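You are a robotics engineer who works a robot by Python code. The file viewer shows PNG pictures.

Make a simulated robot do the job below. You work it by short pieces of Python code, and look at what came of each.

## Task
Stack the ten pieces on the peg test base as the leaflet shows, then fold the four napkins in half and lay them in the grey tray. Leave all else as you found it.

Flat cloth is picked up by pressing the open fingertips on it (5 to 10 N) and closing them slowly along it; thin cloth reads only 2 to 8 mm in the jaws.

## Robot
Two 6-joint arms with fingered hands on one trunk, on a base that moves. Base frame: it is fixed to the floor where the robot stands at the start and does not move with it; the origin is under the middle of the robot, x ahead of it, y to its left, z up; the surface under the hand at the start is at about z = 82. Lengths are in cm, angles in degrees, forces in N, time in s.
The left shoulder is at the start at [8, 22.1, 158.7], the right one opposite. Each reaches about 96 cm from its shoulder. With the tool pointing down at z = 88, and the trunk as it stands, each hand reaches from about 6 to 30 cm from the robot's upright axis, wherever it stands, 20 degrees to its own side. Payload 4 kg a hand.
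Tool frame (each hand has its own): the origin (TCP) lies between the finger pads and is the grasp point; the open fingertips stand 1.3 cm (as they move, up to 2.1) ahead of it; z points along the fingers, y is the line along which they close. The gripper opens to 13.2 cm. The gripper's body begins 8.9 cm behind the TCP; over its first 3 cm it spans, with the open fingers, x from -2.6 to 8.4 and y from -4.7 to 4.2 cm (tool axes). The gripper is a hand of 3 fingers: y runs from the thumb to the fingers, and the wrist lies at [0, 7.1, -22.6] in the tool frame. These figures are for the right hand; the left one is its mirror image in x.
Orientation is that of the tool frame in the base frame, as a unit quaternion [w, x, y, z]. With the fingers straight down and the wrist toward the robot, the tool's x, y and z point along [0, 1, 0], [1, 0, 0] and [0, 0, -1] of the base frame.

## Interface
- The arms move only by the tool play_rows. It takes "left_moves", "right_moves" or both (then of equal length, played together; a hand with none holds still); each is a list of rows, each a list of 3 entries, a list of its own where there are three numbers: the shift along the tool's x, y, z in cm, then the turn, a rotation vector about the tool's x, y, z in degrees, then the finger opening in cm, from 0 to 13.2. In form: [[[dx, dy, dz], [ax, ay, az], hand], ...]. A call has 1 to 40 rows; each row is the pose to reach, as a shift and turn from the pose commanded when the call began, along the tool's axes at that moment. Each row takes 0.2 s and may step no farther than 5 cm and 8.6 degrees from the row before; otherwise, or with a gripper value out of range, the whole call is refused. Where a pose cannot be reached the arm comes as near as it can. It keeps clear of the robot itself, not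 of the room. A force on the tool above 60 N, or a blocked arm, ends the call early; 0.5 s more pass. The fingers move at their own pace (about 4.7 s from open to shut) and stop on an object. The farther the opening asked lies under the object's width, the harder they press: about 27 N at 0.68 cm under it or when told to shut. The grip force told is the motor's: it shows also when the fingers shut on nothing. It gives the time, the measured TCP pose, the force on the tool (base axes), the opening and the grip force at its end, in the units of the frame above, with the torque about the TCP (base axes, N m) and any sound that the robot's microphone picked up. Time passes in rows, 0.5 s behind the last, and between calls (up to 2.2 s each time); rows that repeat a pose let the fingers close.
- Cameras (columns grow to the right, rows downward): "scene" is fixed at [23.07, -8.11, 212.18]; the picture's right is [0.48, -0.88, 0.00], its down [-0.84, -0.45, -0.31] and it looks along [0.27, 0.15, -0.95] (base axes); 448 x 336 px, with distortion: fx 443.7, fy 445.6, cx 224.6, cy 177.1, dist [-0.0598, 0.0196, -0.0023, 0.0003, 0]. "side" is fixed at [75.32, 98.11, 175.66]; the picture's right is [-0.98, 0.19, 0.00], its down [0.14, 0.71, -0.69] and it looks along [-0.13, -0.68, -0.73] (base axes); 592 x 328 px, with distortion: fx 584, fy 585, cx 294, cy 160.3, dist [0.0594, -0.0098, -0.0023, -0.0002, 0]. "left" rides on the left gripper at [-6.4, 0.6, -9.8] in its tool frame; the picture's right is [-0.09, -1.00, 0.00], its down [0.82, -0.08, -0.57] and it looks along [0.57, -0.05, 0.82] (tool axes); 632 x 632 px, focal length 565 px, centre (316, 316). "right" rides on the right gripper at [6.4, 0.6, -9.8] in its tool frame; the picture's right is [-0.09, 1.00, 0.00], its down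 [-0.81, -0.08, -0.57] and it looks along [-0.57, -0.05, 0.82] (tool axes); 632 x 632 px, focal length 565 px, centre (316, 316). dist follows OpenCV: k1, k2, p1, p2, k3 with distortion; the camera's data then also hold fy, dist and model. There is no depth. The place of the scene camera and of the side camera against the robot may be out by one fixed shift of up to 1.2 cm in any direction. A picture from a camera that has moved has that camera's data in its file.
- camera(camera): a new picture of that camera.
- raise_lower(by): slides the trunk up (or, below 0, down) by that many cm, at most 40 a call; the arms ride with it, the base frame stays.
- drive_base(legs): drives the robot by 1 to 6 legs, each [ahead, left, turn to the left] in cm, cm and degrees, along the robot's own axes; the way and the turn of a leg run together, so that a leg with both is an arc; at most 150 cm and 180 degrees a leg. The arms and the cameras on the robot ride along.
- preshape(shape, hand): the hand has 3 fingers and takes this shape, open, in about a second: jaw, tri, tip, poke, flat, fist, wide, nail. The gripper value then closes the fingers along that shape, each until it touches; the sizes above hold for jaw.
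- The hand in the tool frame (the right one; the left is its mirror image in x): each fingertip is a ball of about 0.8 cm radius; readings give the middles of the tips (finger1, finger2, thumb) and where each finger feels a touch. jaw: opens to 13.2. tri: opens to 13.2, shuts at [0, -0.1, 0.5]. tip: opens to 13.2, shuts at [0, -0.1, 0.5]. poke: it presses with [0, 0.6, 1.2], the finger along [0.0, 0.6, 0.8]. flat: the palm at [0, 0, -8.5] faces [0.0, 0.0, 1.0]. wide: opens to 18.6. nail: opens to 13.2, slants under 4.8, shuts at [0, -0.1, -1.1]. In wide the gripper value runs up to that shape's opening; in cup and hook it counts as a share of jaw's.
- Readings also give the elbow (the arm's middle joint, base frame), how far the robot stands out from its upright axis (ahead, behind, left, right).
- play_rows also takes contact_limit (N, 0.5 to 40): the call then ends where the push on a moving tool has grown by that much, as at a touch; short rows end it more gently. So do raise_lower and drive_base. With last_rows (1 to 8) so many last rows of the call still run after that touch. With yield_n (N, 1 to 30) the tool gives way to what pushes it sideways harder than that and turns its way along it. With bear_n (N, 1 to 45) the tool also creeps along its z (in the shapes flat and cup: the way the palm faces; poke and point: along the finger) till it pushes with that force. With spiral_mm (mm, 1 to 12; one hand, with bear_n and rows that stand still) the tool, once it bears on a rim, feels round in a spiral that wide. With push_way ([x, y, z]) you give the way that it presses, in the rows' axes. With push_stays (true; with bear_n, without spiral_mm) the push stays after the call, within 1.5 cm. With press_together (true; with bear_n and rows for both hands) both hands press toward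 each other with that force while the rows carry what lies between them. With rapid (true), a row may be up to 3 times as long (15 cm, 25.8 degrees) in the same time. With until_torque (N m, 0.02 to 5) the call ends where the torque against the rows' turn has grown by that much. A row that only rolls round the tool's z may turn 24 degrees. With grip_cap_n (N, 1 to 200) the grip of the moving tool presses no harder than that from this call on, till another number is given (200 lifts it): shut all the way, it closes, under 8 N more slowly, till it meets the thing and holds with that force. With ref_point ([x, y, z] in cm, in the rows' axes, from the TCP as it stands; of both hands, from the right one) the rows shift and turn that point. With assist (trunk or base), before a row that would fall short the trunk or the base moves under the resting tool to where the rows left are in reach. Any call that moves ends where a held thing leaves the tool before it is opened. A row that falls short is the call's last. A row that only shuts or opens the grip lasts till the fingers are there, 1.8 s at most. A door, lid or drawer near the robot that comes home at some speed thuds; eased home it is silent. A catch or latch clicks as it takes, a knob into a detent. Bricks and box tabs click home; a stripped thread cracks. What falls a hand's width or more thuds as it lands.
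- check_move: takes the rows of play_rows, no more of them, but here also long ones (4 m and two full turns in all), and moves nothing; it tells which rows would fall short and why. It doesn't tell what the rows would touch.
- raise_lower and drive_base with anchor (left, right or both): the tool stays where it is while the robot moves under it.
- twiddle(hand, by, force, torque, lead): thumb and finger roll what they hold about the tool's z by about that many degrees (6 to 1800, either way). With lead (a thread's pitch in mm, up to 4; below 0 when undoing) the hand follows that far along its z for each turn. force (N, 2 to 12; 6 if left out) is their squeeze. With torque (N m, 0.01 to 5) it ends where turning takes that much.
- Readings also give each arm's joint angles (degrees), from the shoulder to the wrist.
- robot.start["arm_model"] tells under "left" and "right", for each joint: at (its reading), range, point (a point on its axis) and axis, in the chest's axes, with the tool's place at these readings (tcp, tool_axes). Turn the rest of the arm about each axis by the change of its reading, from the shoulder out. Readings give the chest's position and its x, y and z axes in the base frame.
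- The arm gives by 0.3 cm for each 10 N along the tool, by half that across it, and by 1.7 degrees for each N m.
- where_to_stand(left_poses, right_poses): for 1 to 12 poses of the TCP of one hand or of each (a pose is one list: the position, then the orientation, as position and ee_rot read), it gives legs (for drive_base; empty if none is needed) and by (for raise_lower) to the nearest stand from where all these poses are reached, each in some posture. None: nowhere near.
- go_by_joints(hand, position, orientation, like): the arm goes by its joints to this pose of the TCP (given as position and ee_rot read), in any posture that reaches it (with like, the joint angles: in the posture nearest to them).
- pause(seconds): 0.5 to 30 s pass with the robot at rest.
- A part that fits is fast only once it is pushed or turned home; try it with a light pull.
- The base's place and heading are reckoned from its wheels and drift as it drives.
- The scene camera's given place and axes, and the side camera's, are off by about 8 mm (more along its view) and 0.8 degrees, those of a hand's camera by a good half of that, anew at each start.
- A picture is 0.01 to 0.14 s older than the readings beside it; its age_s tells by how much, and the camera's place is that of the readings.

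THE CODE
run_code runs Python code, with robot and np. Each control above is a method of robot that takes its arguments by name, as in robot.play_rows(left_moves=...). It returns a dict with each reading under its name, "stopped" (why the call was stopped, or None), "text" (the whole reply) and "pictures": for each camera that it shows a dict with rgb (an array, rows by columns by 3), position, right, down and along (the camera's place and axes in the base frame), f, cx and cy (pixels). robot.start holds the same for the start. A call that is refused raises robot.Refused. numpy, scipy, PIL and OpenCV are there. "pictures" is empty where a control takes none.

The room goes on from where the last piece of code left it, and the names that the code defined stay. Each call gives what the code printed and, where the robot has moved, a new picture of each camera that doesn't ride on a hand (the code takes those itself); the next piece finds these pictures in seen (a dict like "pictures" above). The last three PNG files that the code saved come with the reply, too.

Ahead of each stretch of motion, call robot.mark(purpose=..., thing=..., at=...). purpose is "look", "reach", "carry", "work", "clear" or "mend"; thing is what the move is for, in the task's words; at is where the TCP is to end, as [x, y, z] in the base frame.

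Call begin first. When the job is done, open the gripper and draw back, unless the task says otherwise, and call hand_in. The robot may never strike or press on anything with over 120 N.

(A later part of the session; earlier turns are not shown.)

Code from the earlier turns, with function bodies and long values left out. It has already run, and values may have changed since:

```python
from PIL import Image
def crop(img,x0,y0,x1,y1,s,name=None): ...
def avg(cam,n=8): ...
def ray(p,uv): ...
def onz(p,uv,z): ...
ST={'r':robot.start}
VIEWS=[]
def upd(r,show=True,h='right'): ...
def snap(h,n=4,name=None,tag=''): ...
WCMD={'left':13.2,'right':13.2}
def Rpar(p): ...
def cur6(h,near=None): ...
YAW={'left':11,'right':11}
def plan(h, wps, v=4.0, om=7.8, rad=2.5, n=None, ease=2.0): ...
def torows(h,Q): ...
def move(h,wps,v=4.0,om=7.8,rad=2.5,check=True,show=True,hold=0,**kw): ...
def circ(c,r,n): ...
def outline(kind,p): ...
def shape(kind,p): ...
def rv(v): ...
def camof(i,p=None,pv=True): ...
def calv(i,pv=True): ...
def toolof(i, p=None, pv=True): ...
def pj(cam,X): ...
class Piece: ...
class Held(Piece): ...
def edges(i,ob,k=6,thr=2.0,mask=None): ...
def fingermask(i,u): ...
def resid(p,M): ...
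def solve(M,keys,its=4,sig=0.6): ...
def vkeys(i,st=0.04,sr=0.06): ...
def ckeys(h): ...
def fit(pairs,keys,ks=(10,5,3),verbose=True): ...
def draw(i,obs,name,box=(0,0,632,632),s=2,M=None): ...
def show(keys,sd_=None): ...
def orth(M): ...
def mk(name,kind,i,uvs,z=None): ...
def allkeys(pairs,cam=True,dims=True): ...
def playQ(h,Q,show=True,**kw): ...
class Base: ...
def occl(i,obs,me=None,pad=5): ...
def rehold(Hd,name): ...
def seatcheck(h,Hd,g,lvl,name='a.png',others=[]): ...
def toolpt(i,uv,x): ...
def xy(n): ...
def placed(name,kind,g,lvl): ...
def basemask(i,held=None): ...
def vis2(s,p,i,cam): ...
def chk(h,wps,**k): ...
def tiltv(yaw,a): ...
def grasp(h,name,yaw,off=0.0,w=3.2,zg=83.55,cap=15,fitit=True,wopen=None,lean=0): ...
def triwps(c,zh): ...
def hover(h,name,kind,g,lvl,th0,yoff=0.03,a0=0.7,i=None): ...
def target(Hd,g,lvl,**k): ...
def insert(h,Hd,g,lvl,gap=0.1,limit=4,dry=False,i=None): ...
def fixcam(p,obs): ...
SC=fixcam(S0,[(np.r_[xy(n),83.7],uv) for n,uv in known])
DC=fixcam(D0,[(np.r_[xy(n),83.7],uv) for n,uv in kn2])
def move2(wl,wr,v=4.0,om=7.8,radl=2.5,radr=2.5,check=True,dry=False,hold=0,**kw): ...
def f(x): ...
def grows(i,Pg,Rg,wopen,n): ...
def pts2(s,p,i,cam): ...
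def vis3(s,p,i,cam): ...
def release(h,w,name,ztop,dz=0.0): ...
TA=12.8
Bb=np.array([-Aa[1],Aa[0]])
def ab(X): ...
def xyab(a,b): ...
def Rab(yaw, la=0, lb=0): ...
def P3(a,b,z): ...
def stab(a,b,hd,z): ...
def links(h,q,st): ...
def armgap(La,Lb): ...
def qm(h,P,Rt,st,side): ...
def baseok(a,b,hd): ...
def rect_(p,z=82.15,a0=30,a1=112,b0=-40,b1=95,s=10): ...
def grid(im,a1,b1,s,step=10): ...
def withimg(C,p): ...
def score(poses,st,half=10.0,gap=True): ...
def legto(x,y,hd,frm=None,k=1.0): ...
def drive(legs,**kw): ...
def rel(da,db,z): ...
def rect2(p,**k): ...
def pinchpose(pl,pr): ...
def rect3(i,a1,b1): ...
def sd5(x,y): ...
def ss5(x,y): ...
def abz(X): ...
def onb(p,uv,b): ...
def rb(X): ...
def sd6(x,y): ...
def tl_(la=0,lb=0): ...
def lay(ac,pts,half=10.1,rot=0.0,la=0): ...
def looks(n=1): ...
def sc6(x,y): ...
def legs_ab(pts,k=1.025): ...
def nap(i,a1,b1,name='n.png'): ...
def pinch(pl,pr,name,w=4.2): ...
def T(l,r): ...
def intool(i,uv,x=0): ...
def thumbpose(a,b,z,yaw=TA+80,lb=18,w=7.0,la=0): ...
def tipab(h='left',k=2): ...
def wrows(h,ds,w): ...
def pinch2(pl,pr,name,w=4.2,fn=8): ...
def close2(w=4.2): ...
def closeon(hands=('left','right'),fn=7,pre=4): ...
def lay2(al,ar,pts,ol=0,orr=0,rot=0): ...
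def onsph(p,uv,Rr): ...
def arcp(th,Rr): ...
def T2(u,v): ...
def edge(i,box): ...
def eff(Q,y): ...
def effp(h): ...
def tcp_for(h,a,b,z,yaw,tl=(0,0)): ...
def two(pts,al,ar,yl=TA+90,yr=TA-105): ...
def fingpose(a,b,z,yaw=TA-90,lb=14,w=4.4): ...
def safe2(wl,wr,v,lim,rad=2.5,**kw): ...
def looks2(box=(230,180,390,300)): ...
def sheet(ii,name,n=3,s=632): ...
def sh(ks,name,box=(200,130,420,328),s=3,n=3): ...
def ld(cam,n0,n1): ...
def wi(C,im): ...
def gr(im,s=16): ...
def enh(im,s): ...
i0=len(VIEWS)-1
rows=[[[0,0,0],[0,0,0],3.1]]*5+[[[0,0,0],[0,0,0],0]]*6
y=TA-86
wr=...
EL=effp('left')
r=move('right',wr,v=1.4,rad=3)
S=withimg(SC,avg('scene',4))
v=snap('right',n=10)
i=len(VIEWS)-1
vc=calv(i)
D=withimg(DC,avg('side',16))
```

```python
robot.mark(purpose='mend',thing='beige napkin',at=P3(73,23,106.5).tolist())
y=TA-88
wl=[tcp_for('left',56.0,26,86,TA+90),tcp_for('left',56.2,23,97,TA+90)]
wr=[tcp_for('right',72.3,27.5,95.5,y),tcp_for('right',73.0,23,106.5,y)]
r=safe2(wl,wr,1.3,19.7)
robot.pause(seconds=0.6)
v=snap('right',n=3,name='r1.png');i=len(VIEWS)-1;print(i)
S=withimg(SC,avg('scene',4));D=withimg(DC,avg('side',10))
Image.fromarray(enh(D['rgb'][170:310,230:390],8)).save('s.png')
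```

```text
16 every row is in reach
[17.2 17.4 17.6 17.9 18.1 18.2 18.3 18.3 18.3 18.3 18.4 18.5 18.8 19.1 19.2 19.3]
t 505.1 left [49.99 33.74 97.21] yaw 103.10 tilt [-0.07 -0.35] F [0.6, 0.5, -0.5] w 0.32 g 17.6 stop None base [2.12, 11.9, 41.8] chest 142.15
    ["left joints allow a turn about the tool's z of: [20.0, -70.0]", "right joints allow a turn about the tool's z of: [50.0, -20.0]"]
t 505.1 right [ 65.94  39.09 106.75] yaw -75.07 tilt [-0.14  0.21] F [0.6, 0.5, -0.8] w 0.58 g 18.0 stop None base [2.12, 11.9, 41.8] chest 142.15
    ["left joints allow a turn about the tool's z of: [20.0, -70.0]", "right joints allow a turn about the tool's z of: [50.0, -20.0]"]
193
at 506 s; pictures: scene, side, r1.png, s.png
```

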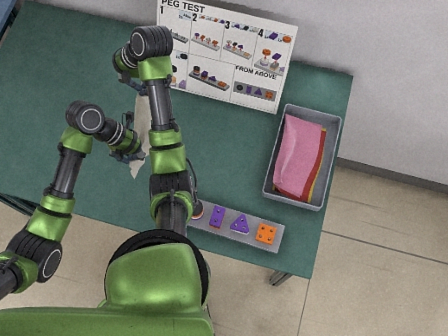

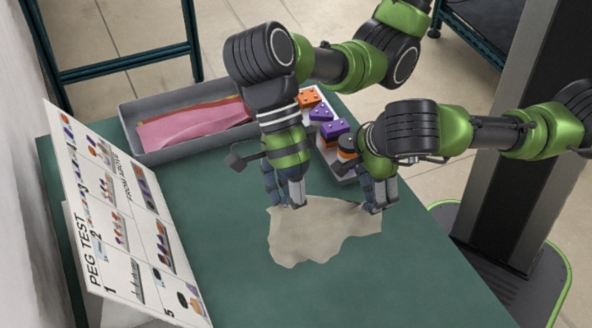

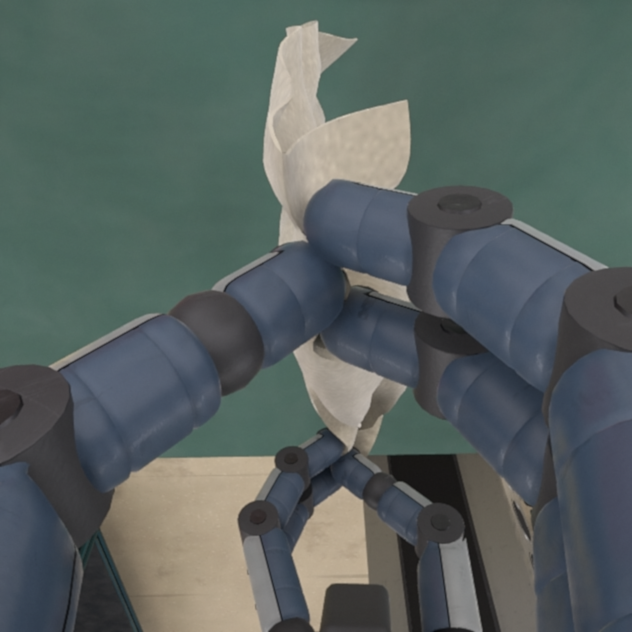

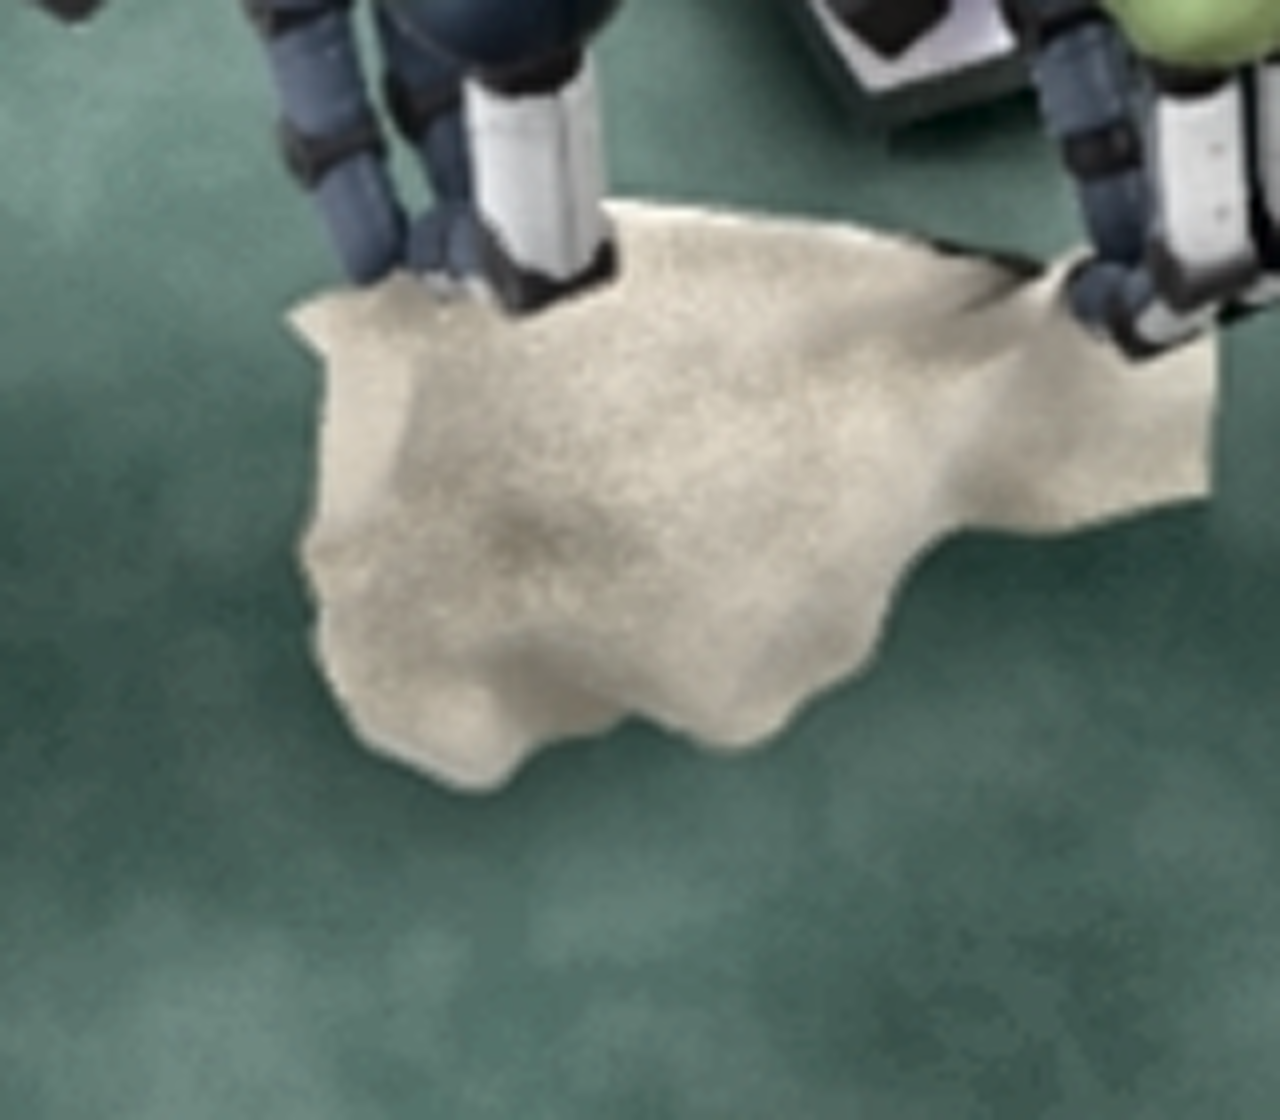

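```python
def onb(p,uv,b):
    d=ray(p,uv)[0];o=np.array(p['position'],float);Bv=np.r_[Bb,0];t=(b-o@Bv)/(d@Bv);return o+t*d
for uv in [(480,790),(360,740),(740,750),(635,712),(950,530),(1208,495),(290,320),(302,555)]:
    u=(230+uv[0]/8,170+uv[1]/8);print(uv,abz(onb(D,u,24.7)))
vc=calv(i)
for uv in [(357,40),(318,21),(288,29),(320,72)]:
    print(uv,[abz(onz(vc,uv,z)).tolist() for z in (82.3,86,90)])
v=snap('right',n=10);Image.fromarray(enh(v['rgb'][0:220,230:450],6)).save('a1.png')
vl=snap('left',n=3,name='l1.png')
```

```text
(480, 790) [70.8 24.7 86. ]
(360, 740) [73.6 24.7 89.7]
(740, 750) [64.2 24.7 83.5]
(635, 712) [66.9 24.7 86.7]
(950, 530) [59.1 24.7 89.2]
(1208, 495) [52.  24.7 86.7]
(290, 320) [ 74.8  24.7 104.8]
(302, 555) [74.8 24.7 97.1]
(357, 40) [[73.2, 21.1, 82.3], [73.8, 21.3, 86.0], [74.5, 21.5, 90.0]]
(318, 21) [[74.2, 23.1, 82.3], [74.7, 23.1, 86.0], [75.2, 23.1, 90.0]]
(288, 29) [[73.9, 24.8, 82.3], [74.4, 24.6, 86.0], [75.0, 24.3, 90.0]]
(320, 72) [[71.7, 23.2, 82.3], [72.4, 23.1, 86.0], [73.3, 23.1, 90.0]]
at 506 s; pictures: a1.png, l1.png
```

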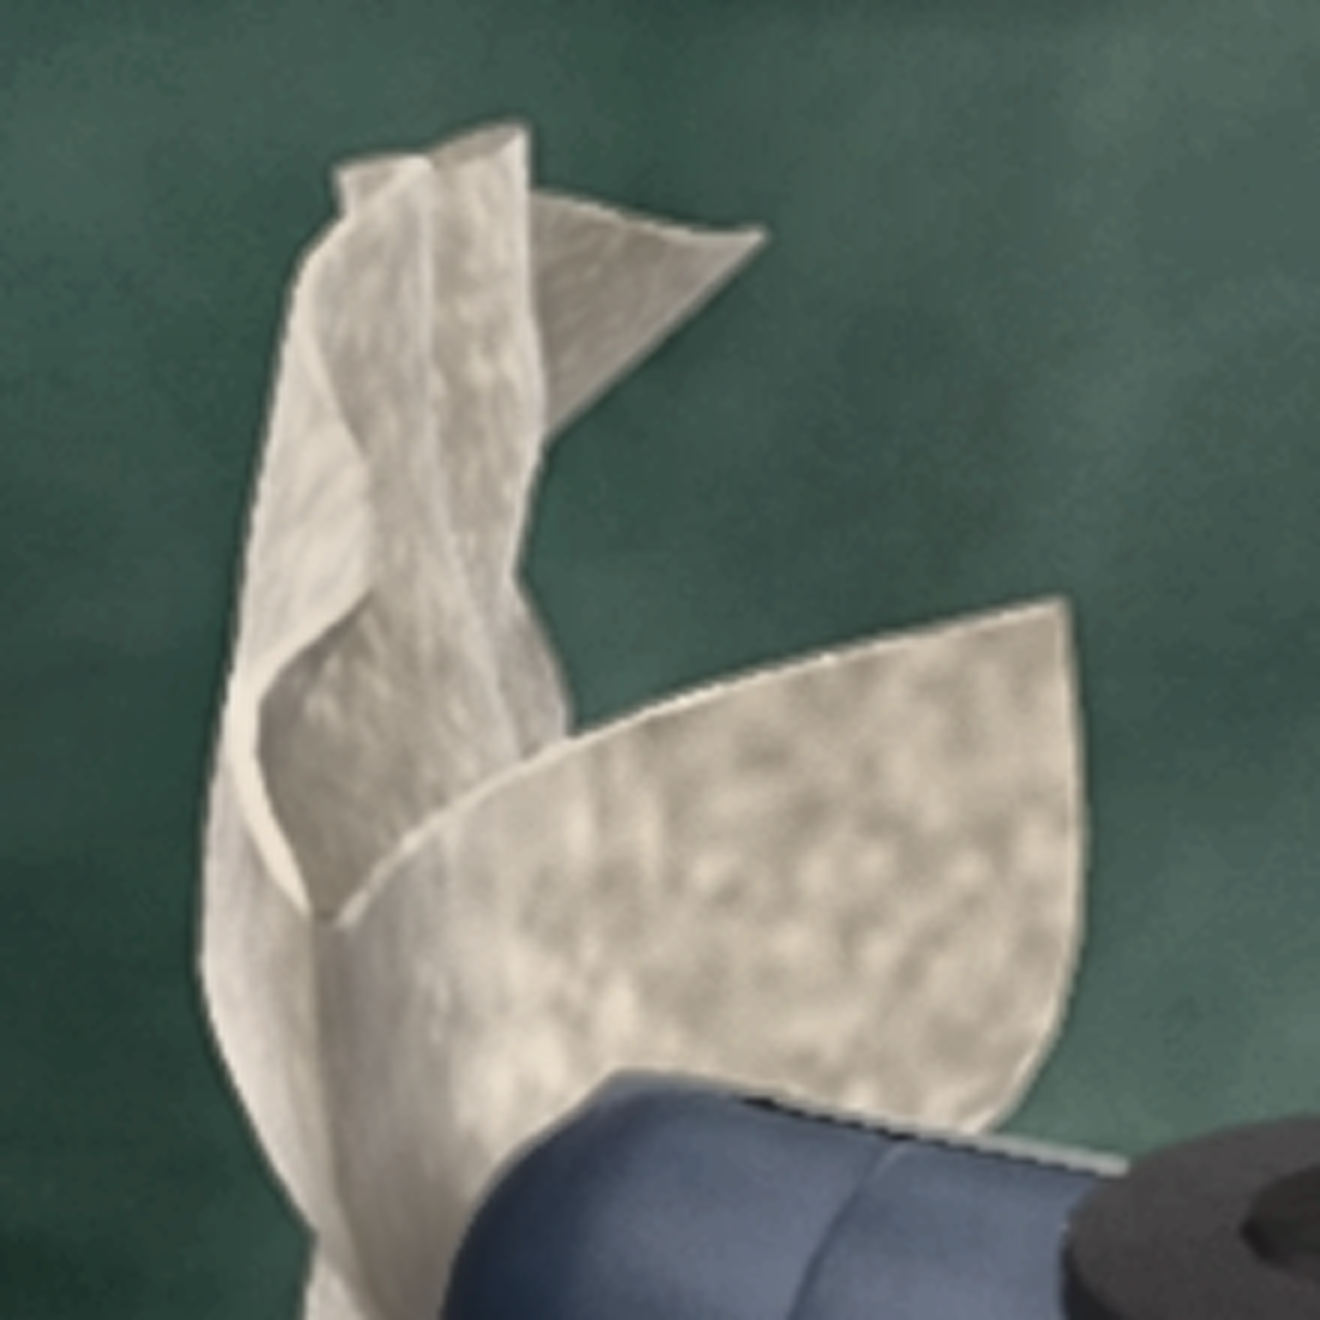

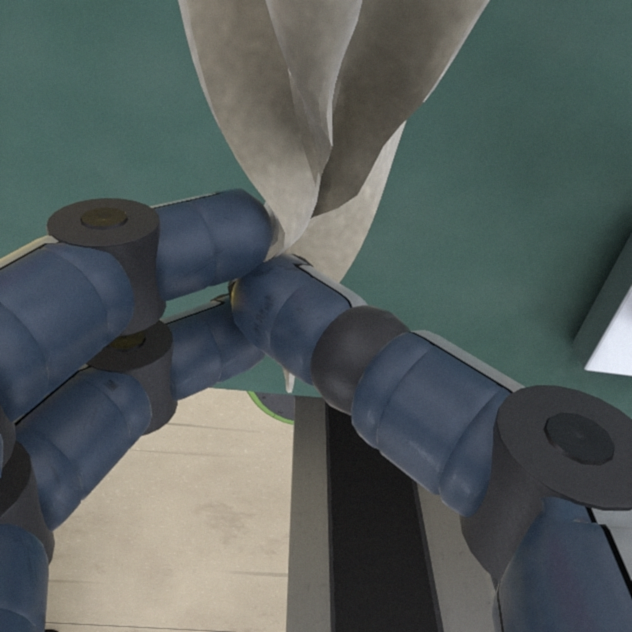

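```python
robot.mark(purpose='mend',thing='beige napkin',at=P3(73,6.5,84.4).tolist())
y=TA-88
R_p=[(73,29.5,105.5),(73,31,102),(73.3,26.5,97),(73.5,19.5,91),(73.3,12.5,86.2),(73,6.5,84.4)]
L_p=[(56.2,29.5,96.5),(56.2,31,94.5),(56.0,27.5,92.5),(55.8,23.5,91.5),(56.4,19,91),(58,15.5,90.5)]
wl=[tcp_for('left',*p,TA+90) for p in L_p];wr=[tcp_for('right',*p,y) for p in R_p]
n,t=move2(wl,wr,v=1.6,dry=True);print(n,t.split('\nleft fingertips')[0])
cs={h:(lambda t:(t[0]+t[1])/4+t[2]/2)(np.array(ST['r'][h+'_fingertips'])) for h in('left','right')}
E={h:np.array([q[:3]+Rpar(q)@cs[h] for q in plan(h,w_,1.6,7.8,2.5,n=n)]) for h,w_ in(('left',wl),('right',wr))}
for a_,b_ in zip(E['left'],E['right']): print(abz(a_),abz(b_),round(np.linalg.norm(a_-b_),1))
```

```text
28 every row is in reach
[56.2 23.  97. ] [ 73.   23.3 106.5] 19.3
[56.2 23.2 97. ] [ 73.   24.1 106.4] 19.2
[56.2 23.5 97. ] [ 73.   25.5 106.2] 19.2
[56.2 24.  96.9] [ 73.   27.1 105.9] 19.3
[56.2 24.5 96.9] [ 73.   28.6 105.4] 19.3
[56.2 25.2 96.8] [ 73.   29.8 104.5] 19.0
[56.2 26.1 96.8] [ 73.   30.5 103. ] 18.4
[56.2 27.  96.7] [ 73.   30.2 101.4] 17.8
[56.2 28.1 96.6] [ 73.1  29.3 100.1] 17.3
[56.2 29.2 96.2] [73.2 28.2 98.9] 17.2
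[56.2 30.3 95.4] [73.3 27.2 97.8] 17.5
[56.2 30.1 94.1] [73.3 26.  96.6] 17.8
[56.1 28.8 93.2] [73.3 24.8 95.6] 17.9
[56.  27.3 92.6] [73.4 23.6 94.5] 17.9
[55.9 25.8 92.1] [73.4 22.4 93.5] 17.9
[55.9 24.3 91.7] [73.5 21.2 92.4] 17.9
[55.9 22.8 91.5] [73.5 19.9 91.4] 17.8
[56.1 21.5 91.3] [73.5 18.7 90.5] 17.6
[56.3 20.3 91.1] [73.4 17.4 89.5] 17.5
[56.5 19.3 91. ] [73.4 16.1 88.6] 17.4
[56.8 18.4 90.9] [73.4 14.7 87.7] 17.3
[57.1 17.6 90.8] [73.3 13.4 86.9] 17.2
[57.3 16.9 90.7] [73.3 12.  86.2] 17.3
[57.6 16.4 90.6] [73.2 10.5 85.6] 17.5
[57.8 16.  90.6] [73.1  8.9 85.1] 17.8
[57.9 15.7 90.5] [73.1  7.6 84.7] 18.2
[58.  15.6 90.5] [73.   6.8 84.5] 18.4
[58.  15.5 90.5] [73.   6.5 84.4] 18.5
at 506 s; pictures: scene, side
```

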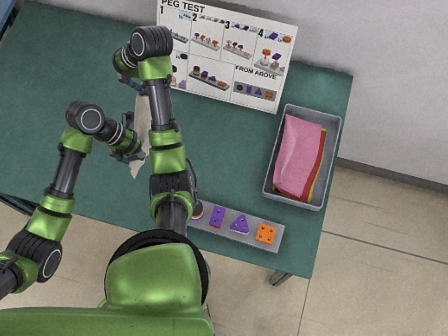

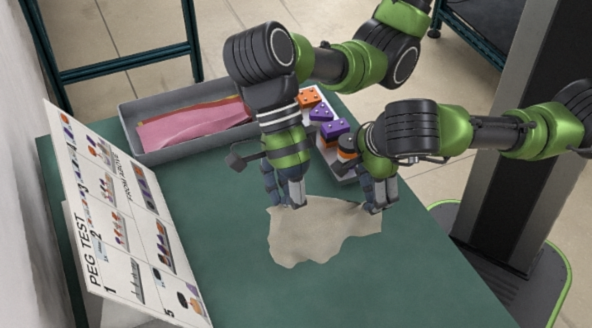

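```python
from scipy.interpolate import PchipInterpolator
def sync2(wl,wr,v=1.5,lim=19.7,dry=False,ease=2.0,verbose=False,**kw):
    K={}
    for h,w_ in(('left',wl),('right',wr)):
        pts=[np.r_[cur6(h),WCMD[h]]]+[np.r_[w[0],w[1],(w[3] if len(w)>3 else [0,0]),w[2]] for w in w_];K[h]=np.array(pts)
    d=np.maximum.reduce([np.maximum(np.linalg.norm(np.diff(K[h][:,:3],axis=0),axis=1)/v,np.linalg.norm(np.diff(K[h][:,3:6],axis=0),axis=1)/6.0) for h in K])+1e-3
    Sx=np.r_[0,np.cumsum(d)];Tt=Sx[-1];N=int(np.ceil(Tt+min(ease,2*np.sqrt(Tt))));e=min(max(N-Tt,1e-3),N/2);t=np.arange(1,N+1.)
    f=np.where(t<e,t*t/(2*e),np.where(t>N-e,(N-e)-(N-t)**2/(2*e),t-e/2))/(N-e)
    Q={h:PchipInterpolator(Sx,K[h])(f*Tt) for h in K}
    cs={h:(lambda t:(t[0]+t[1])/4+t[2]/2)(np.array(ST['r'][h+'_fingertips'])) for h in K}
    E={h:np.array([q[:3]+Rpar(q)@cs[h] for q in Q[h]]) for h in K};ds=np.linalg.norm(E['left']-E['right'],axis=1)
    rows={h+'_moves':torows(h,Q[h]) for h in K}
    tx=robot.check_move(**rows)['text'].split('\nleft fingertips')[0];print(N,tx,np.round(ds,1))
    if verbose:
        for a_,b_ in zip(E['left'],E['right']): print(abz(a_),abz(b_))
    if dry: return
    assert 'fall short' not in tx and ds.max()<lim and N<=40
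    r=robot.play_rows(**rows,**kw)
    for h in K: WCMD[h]=rows[h+'_moves'][-1][2];YAW[h]=Q[h][-1][3];upd(r,True,h);YAW[h]=cur6(h)[3]
    return r
L_p=[(56.2,29.5,96.5),(56.0,31,94.0),(55.5,27.5,92.2),(55.3,23.5,91.3),(56.0,19,90.8),(57.7,15.5,90.5)]
wl=[tcp_for('left',*p,TA+90) for p in L_p]
r=sync2(wl,wr,1.6)
v=snap('right',n=2,name='r1.png');i=len(VIEWS)-1;print(i)
S=withimg(SC,avg('scene',4));D=withimg(DC,avg('side',10))
Image.fromarray(enh(D['rgb'][185:325,220:400],8)).save('s.png')
kw=dict(z=82.3,a0=48,a1=88,b0=0,b1=40,s=20)
Image.fromarray(np.hstack([gr(rect_(D,**kw),20),gr(rect_(S,**kw),20)])).save('a1.png')
```

```text
28 every row is in reach [19.3 19.3 19.2 19.1 19.1 19.  18.9 18.7 18.5 18.5 18.5 18.5 18.4 18.4 18.4 18.5 18.6 18.7 18.8 18.9 18.9 19.  19.  19.  19.  18.9 18.8 18.8]
t 511.9 left [53.01 26.88 90.62] yaw 102.52 tilt [0.09 0.24] F [0.0, -0.4, -0.4] w 0.32 g 17.9 stop None base [2.12, 11.9, 41.8] chest 142.15
    ["left joints allow a turn about the tool's z of: [70.0, -60.0]", "right joints allow a turn about the tool's z of: [70.0, -40.0]"]
t 511.9 right [69.58 23.02 84.61] yaw -75.41 tilt [ 0.13 -0.1 ] F [0.8, 0.3, 0.3] w 0.58 g 18.0 stop None base [2.12, 11.9, 41.8] chest 142.15
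    ["left joints allow a turn about the tool's z of: [70.0, -60.0]", "right joints allow a turn about the tool's z of: [70.0, -40.0]"]
196
at 512 s; pictures: scene, side, r1.png, s.png, a1.png
```

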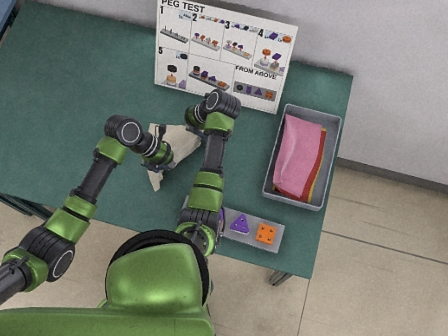

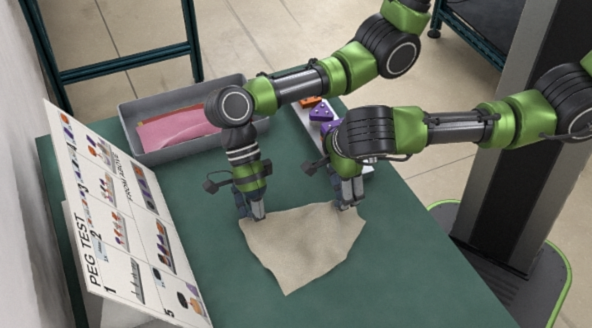

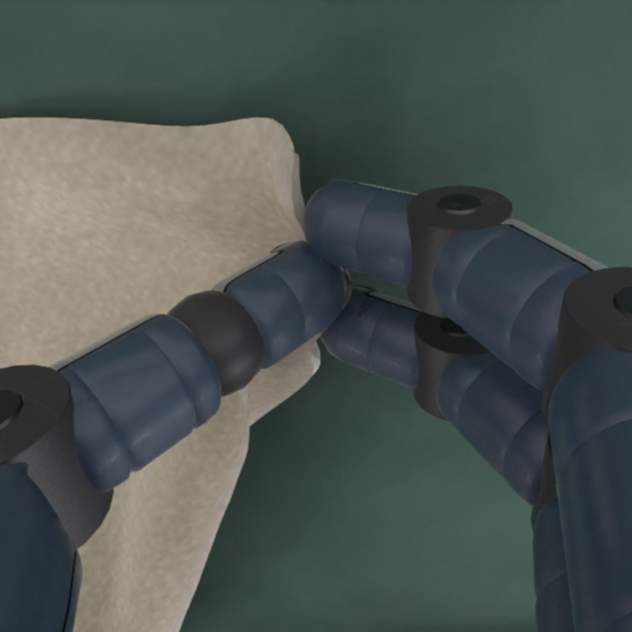

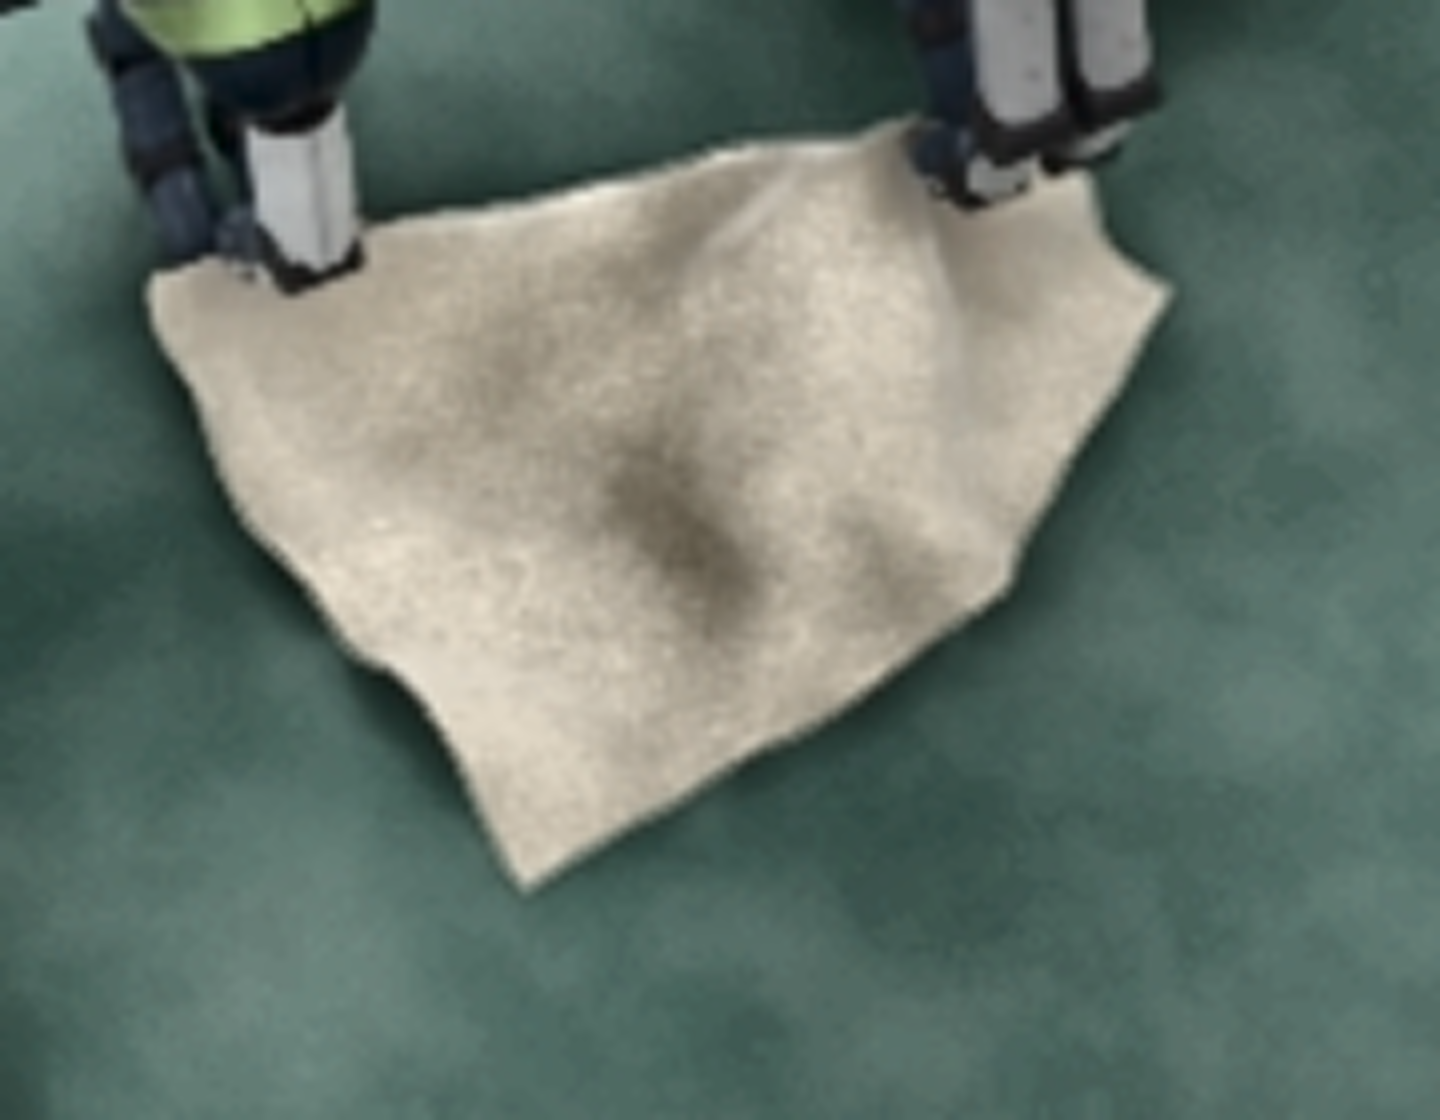

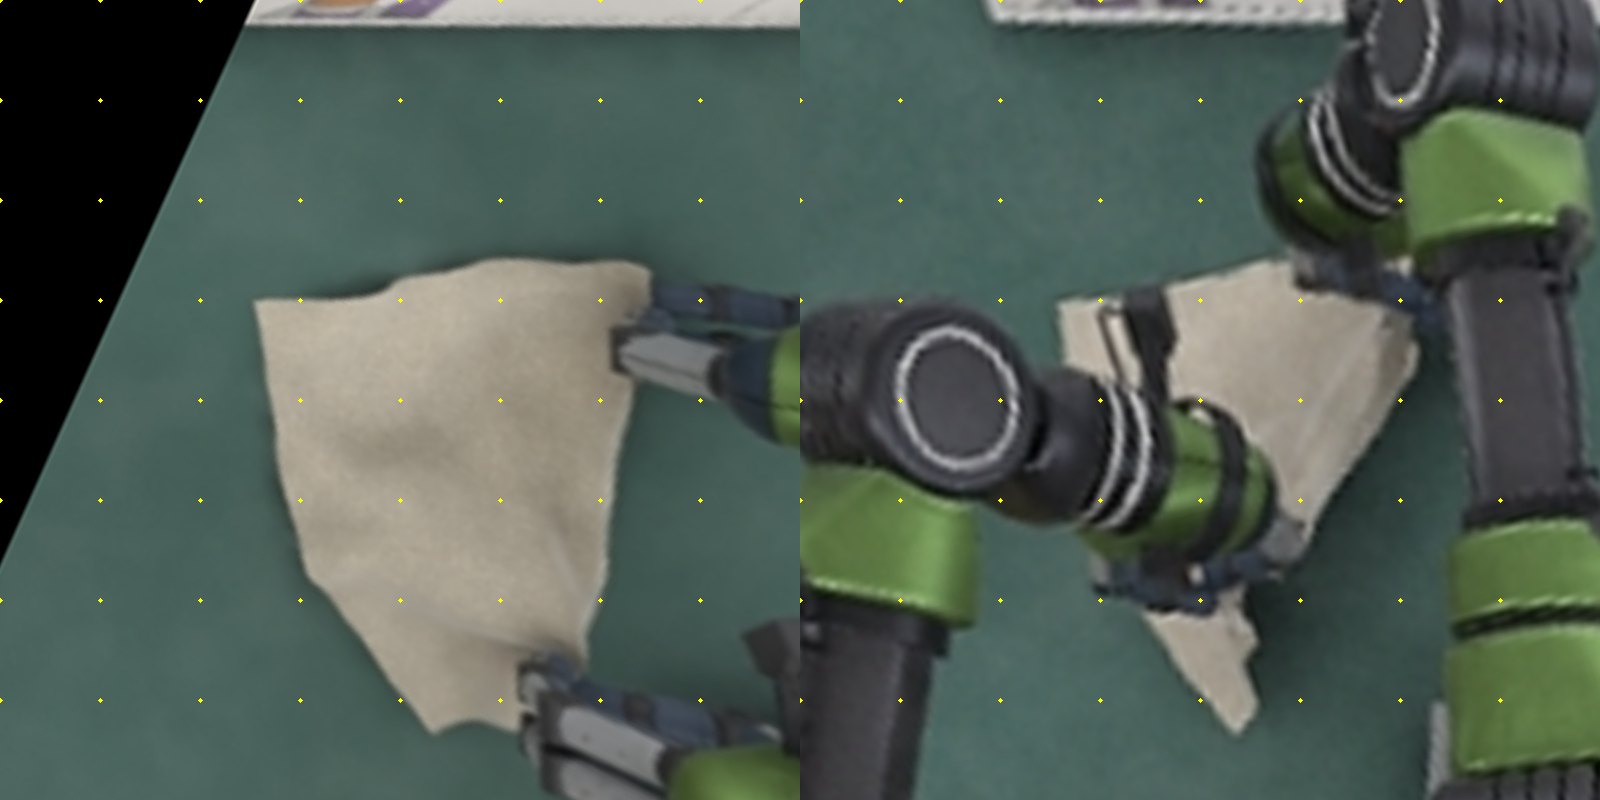

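```python
robot.mark(purpose='reach',thing='beige napkin',at=P3(73.1,13.2,83.8).tolist())
r=robot.play_rows(right_moves=wrows('right',[(0,0,0),(0,-0.3,0.0),(0,-0.6,0.1)],2.8));WCMD['right']=2.8;upd(r)
move('right',[(P3(73.2,5.6,88),TA-88,3.4),(P3(74.5,13.5,91.5),TA-82,4.2)],v=2.0)
v=snap('right',n=3,name='r1.png');i=len(VIEWS)-1;print(i)
S=withimg(SC,avg('scene',4));D=withimg(DC,avg('side',8))
kw=dict(z=82.3,a0=50,a1=82,b0=0,b1=32,s=20)
Image.fromarray(np.hstack([gr(rect_(D,**kw),20),gr(rect_(S,**kw),20),gr(rect_(calv(i),**kw),20)])).save('a1.png')
```

```text
t 513.5 right [69.72 22.38 84.68] yaw -75.41 tilt [ 0.13 -0.1 ] F [0.8, 0.6, 0.3] w 2.84 g 0.1 stop None base [2.13, 11.9, 41.8] chest 142.15
    ["right joints allow a turn about the tool's z of: [70.0, -40.0]"]
t 515.5 right [69.69 29.7  91.53] yaw -69.27 tilt [-0.05 -0.36] F [0.9, 0.0, 0.0] w 4.0 g 0.0 stop None base [2.12, 11.9, 41.8] chest 142.15
    ["right joints allow a turn about the tool's z of: [70.0, -30.0]"]
197
at 516 s; pictures: scene, side, r1.png, a1.png
```

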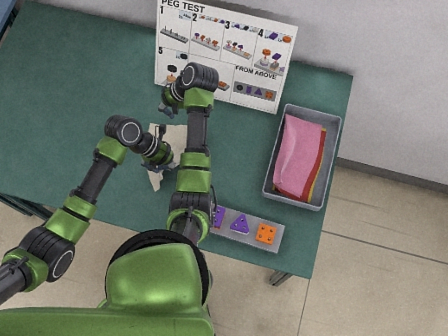

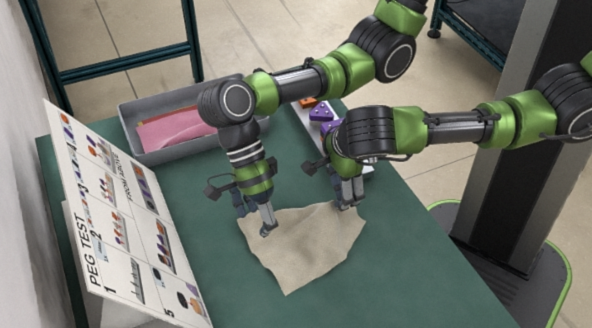

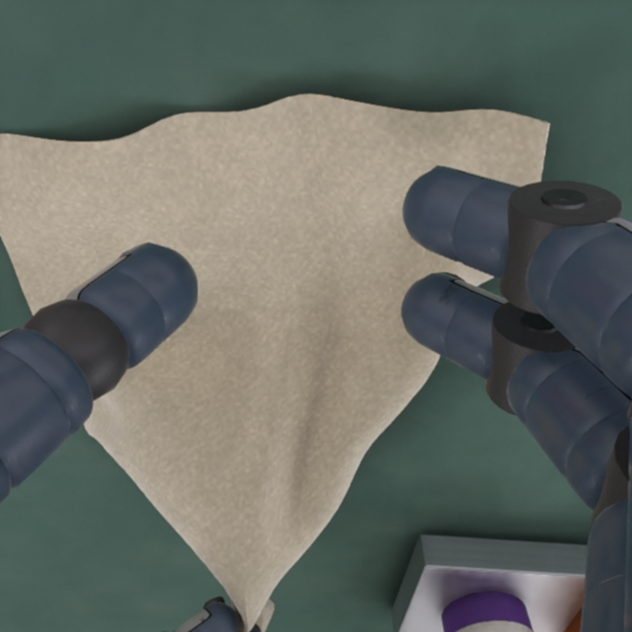

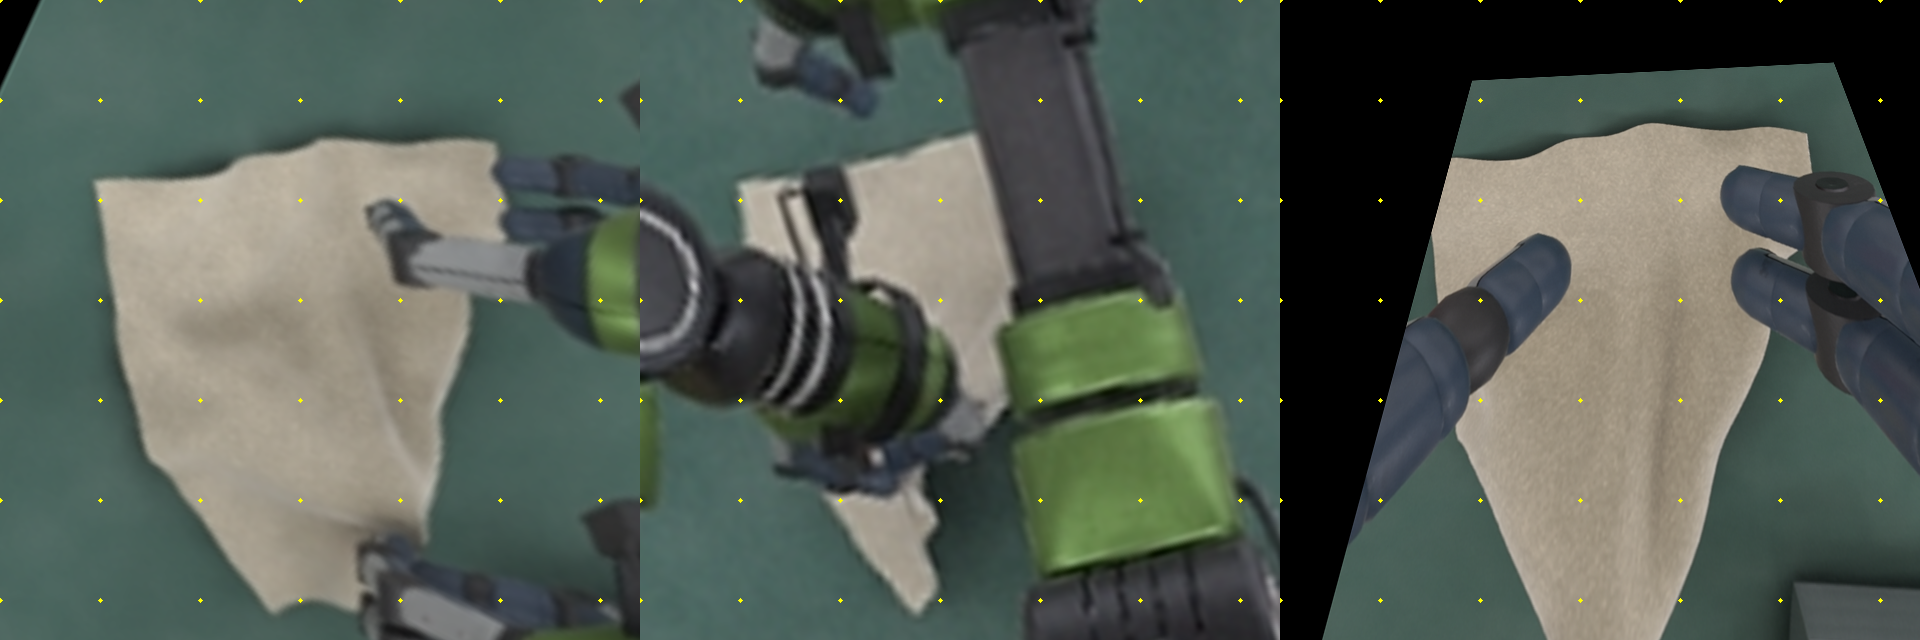

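```python
v=snap('right',n=12);i=len(VIEWS)-1;vc=calv(i)
Image.fromarray(enh(v['rgb'][70:400,380:632],4)).save('a1.png')
D=withimg(DC,avg('side',16));Image.fromarray(enh(D['rgb'][200:305,228:312],12)).save('a2.png')
for uv in [(0,134),(100,141),(178,115),(240,110),(307,94),(420,111),(490,109),(549,123),(543,180),(493,277),(438,357),(370,445)]: print(uv,abz(onz(vc,uv,82.4)))
print(abz(onz(D,(220+527/8,185+890/8),82.3)))
```

```text
(0, 134) [74.1 23.4 82.4]
(100, 141) [74.1 20.2 82.4]
(178, 115) [75.  17.6 82.4]
(240, 110) [75.3 15.6 82.4]
(307, 94) [75.9 13.5 82.4]
(420, 111) [75.5  9.9 82.4]
(490, 109) [75.7  7.7 82.4]
(549, 123) [75.4  5.7 82.4]
(543, 180) [73.5  5.4 82.4]
(493, 277) [69.6  6.2 82.4]
(438, 357) [65.6  7.6 82.4]
(370, 445) [60.   9.9 82.4]
[72.9 27.5 82.3]
at 516 s; pictures: a1.png, a2.png
```

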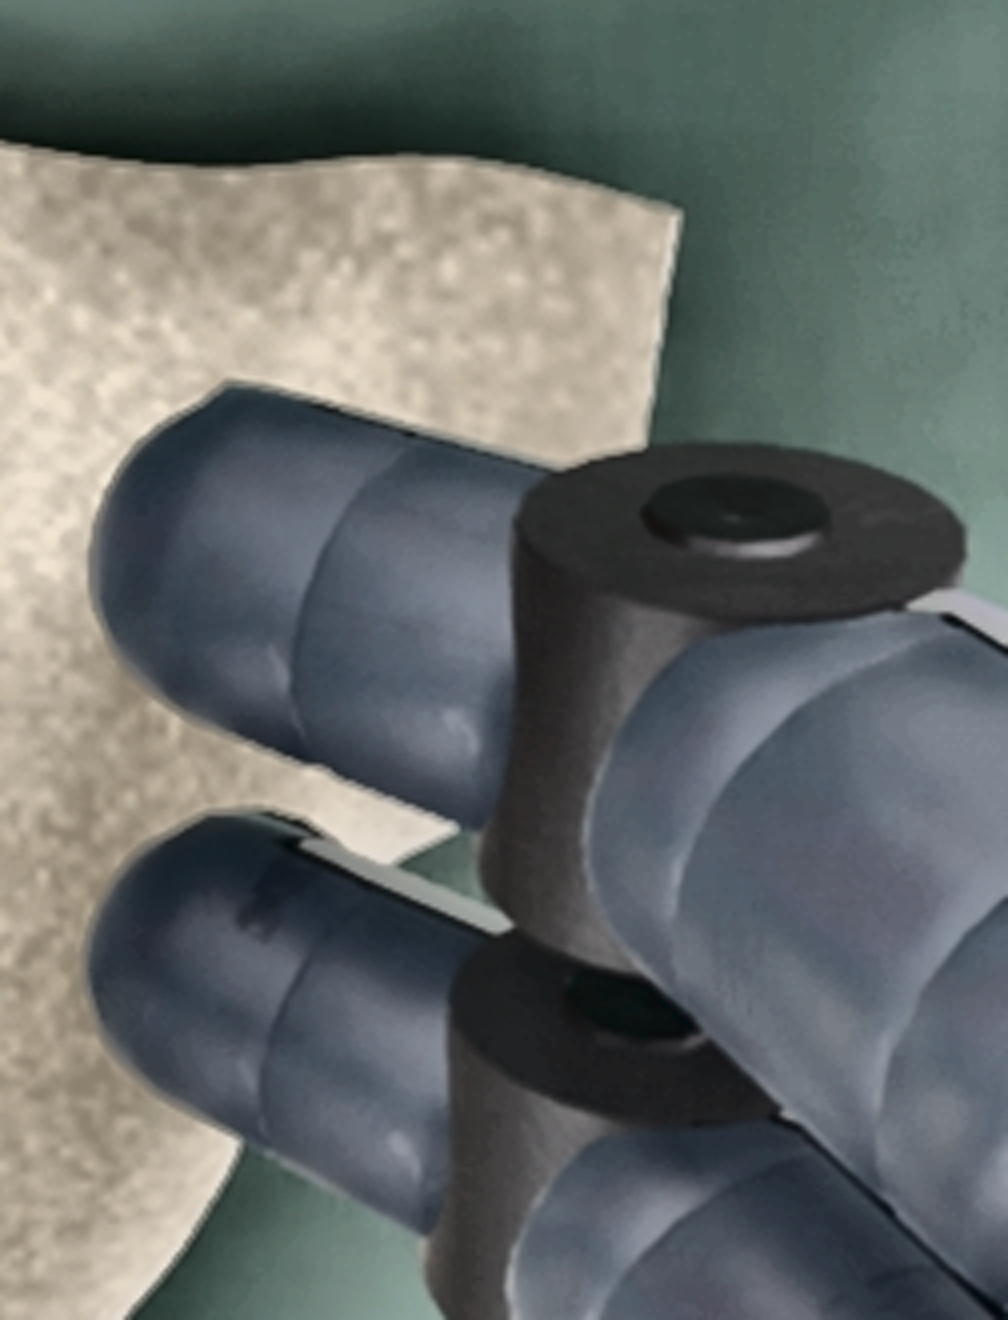

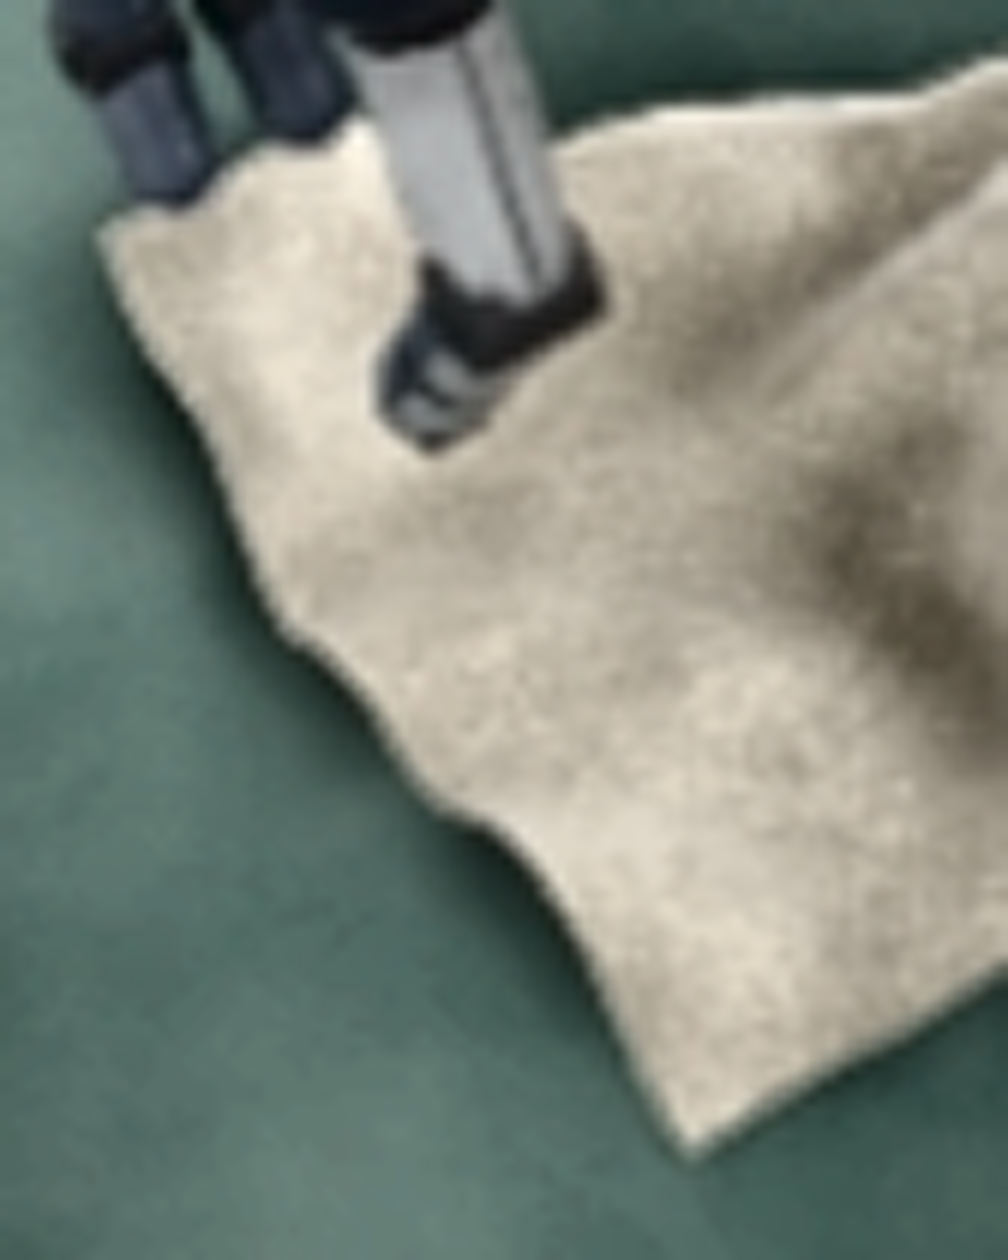

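```python
robot.mark(purpose='reach',thing='beige napkin',at=P3(72.9,13.8,83.4).tolist())
move('right',[(P3(73.0,13.8,86.5),TA-82,4.4),(P3(72.9,13.8,83.8),TA-82,4.4)],v=1.8,rad=1.5,hold=1)
print(tipab('right',0),tipab('right',1),tipab('right',2))
v=snap('right',n=1);i0=len(VIEWS)-1
rows=[[[0,0,0],[0,0,0],4.4]]*5+[[[0,0,0],[0,0,0],0]]*6
r=robot.play_rows(right_moves=rows,bear_n=6.5,grip_cap_n=20);WCMD['right']=0;upd(r);print(r['right_fingertips'])
v=snap('right',n=1);sheet([i0,i0+1],'r1.png',n=2)
print(abz(effp('left')),abz(effp('right')),np.linalg.norm(effp('left')-effp('right')))
D=withimg(DC,avg('side',6));Image.fromarray(enh(D['rgb'][185:325,220:400],6)).save('s.png')
```

```text
t 517.3 right [68.   29.64 83.82] yaw -69.13 tilt [-0.08  0.45] F [1.0, 0.4, 0.5] w 4.25 g 0.0 stop None base [2.13, 11.9, 41.8] chest 142.15
    ["right joints allow a turn about the tool's z of: [50.0, -60.0]"]
[74.52 11.16 83.17] [72.09 10.82 83.2 ] [72.46 16.99 83.43]
t 521.7 right [68.11 29.62 83.32] yaw -69.13 tilt [0.18 0.27] F [2.3, -1.2, 6.9] w 0.68 g 19.5 stop None base [2.13, 11.9, 41.8] chest 142.15
    ['left_mean force: [-0.13, -0.23, -0.38]', 'right_mean force: [0.51, -1.43, 5.38]', "right joints allow a turn about the tool's z of: [50.0, -70.0]"]
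[[1.17, 1.8, 0.31], [-1.22, 1.34, 0.41], [-0.05, 0.3, 0.03]]
[57.6 15.6 90.4] [73.1 12.9 83.1] 17.322466633722993
at 522 s; pictures: scene, side, r1.png, s.png
```

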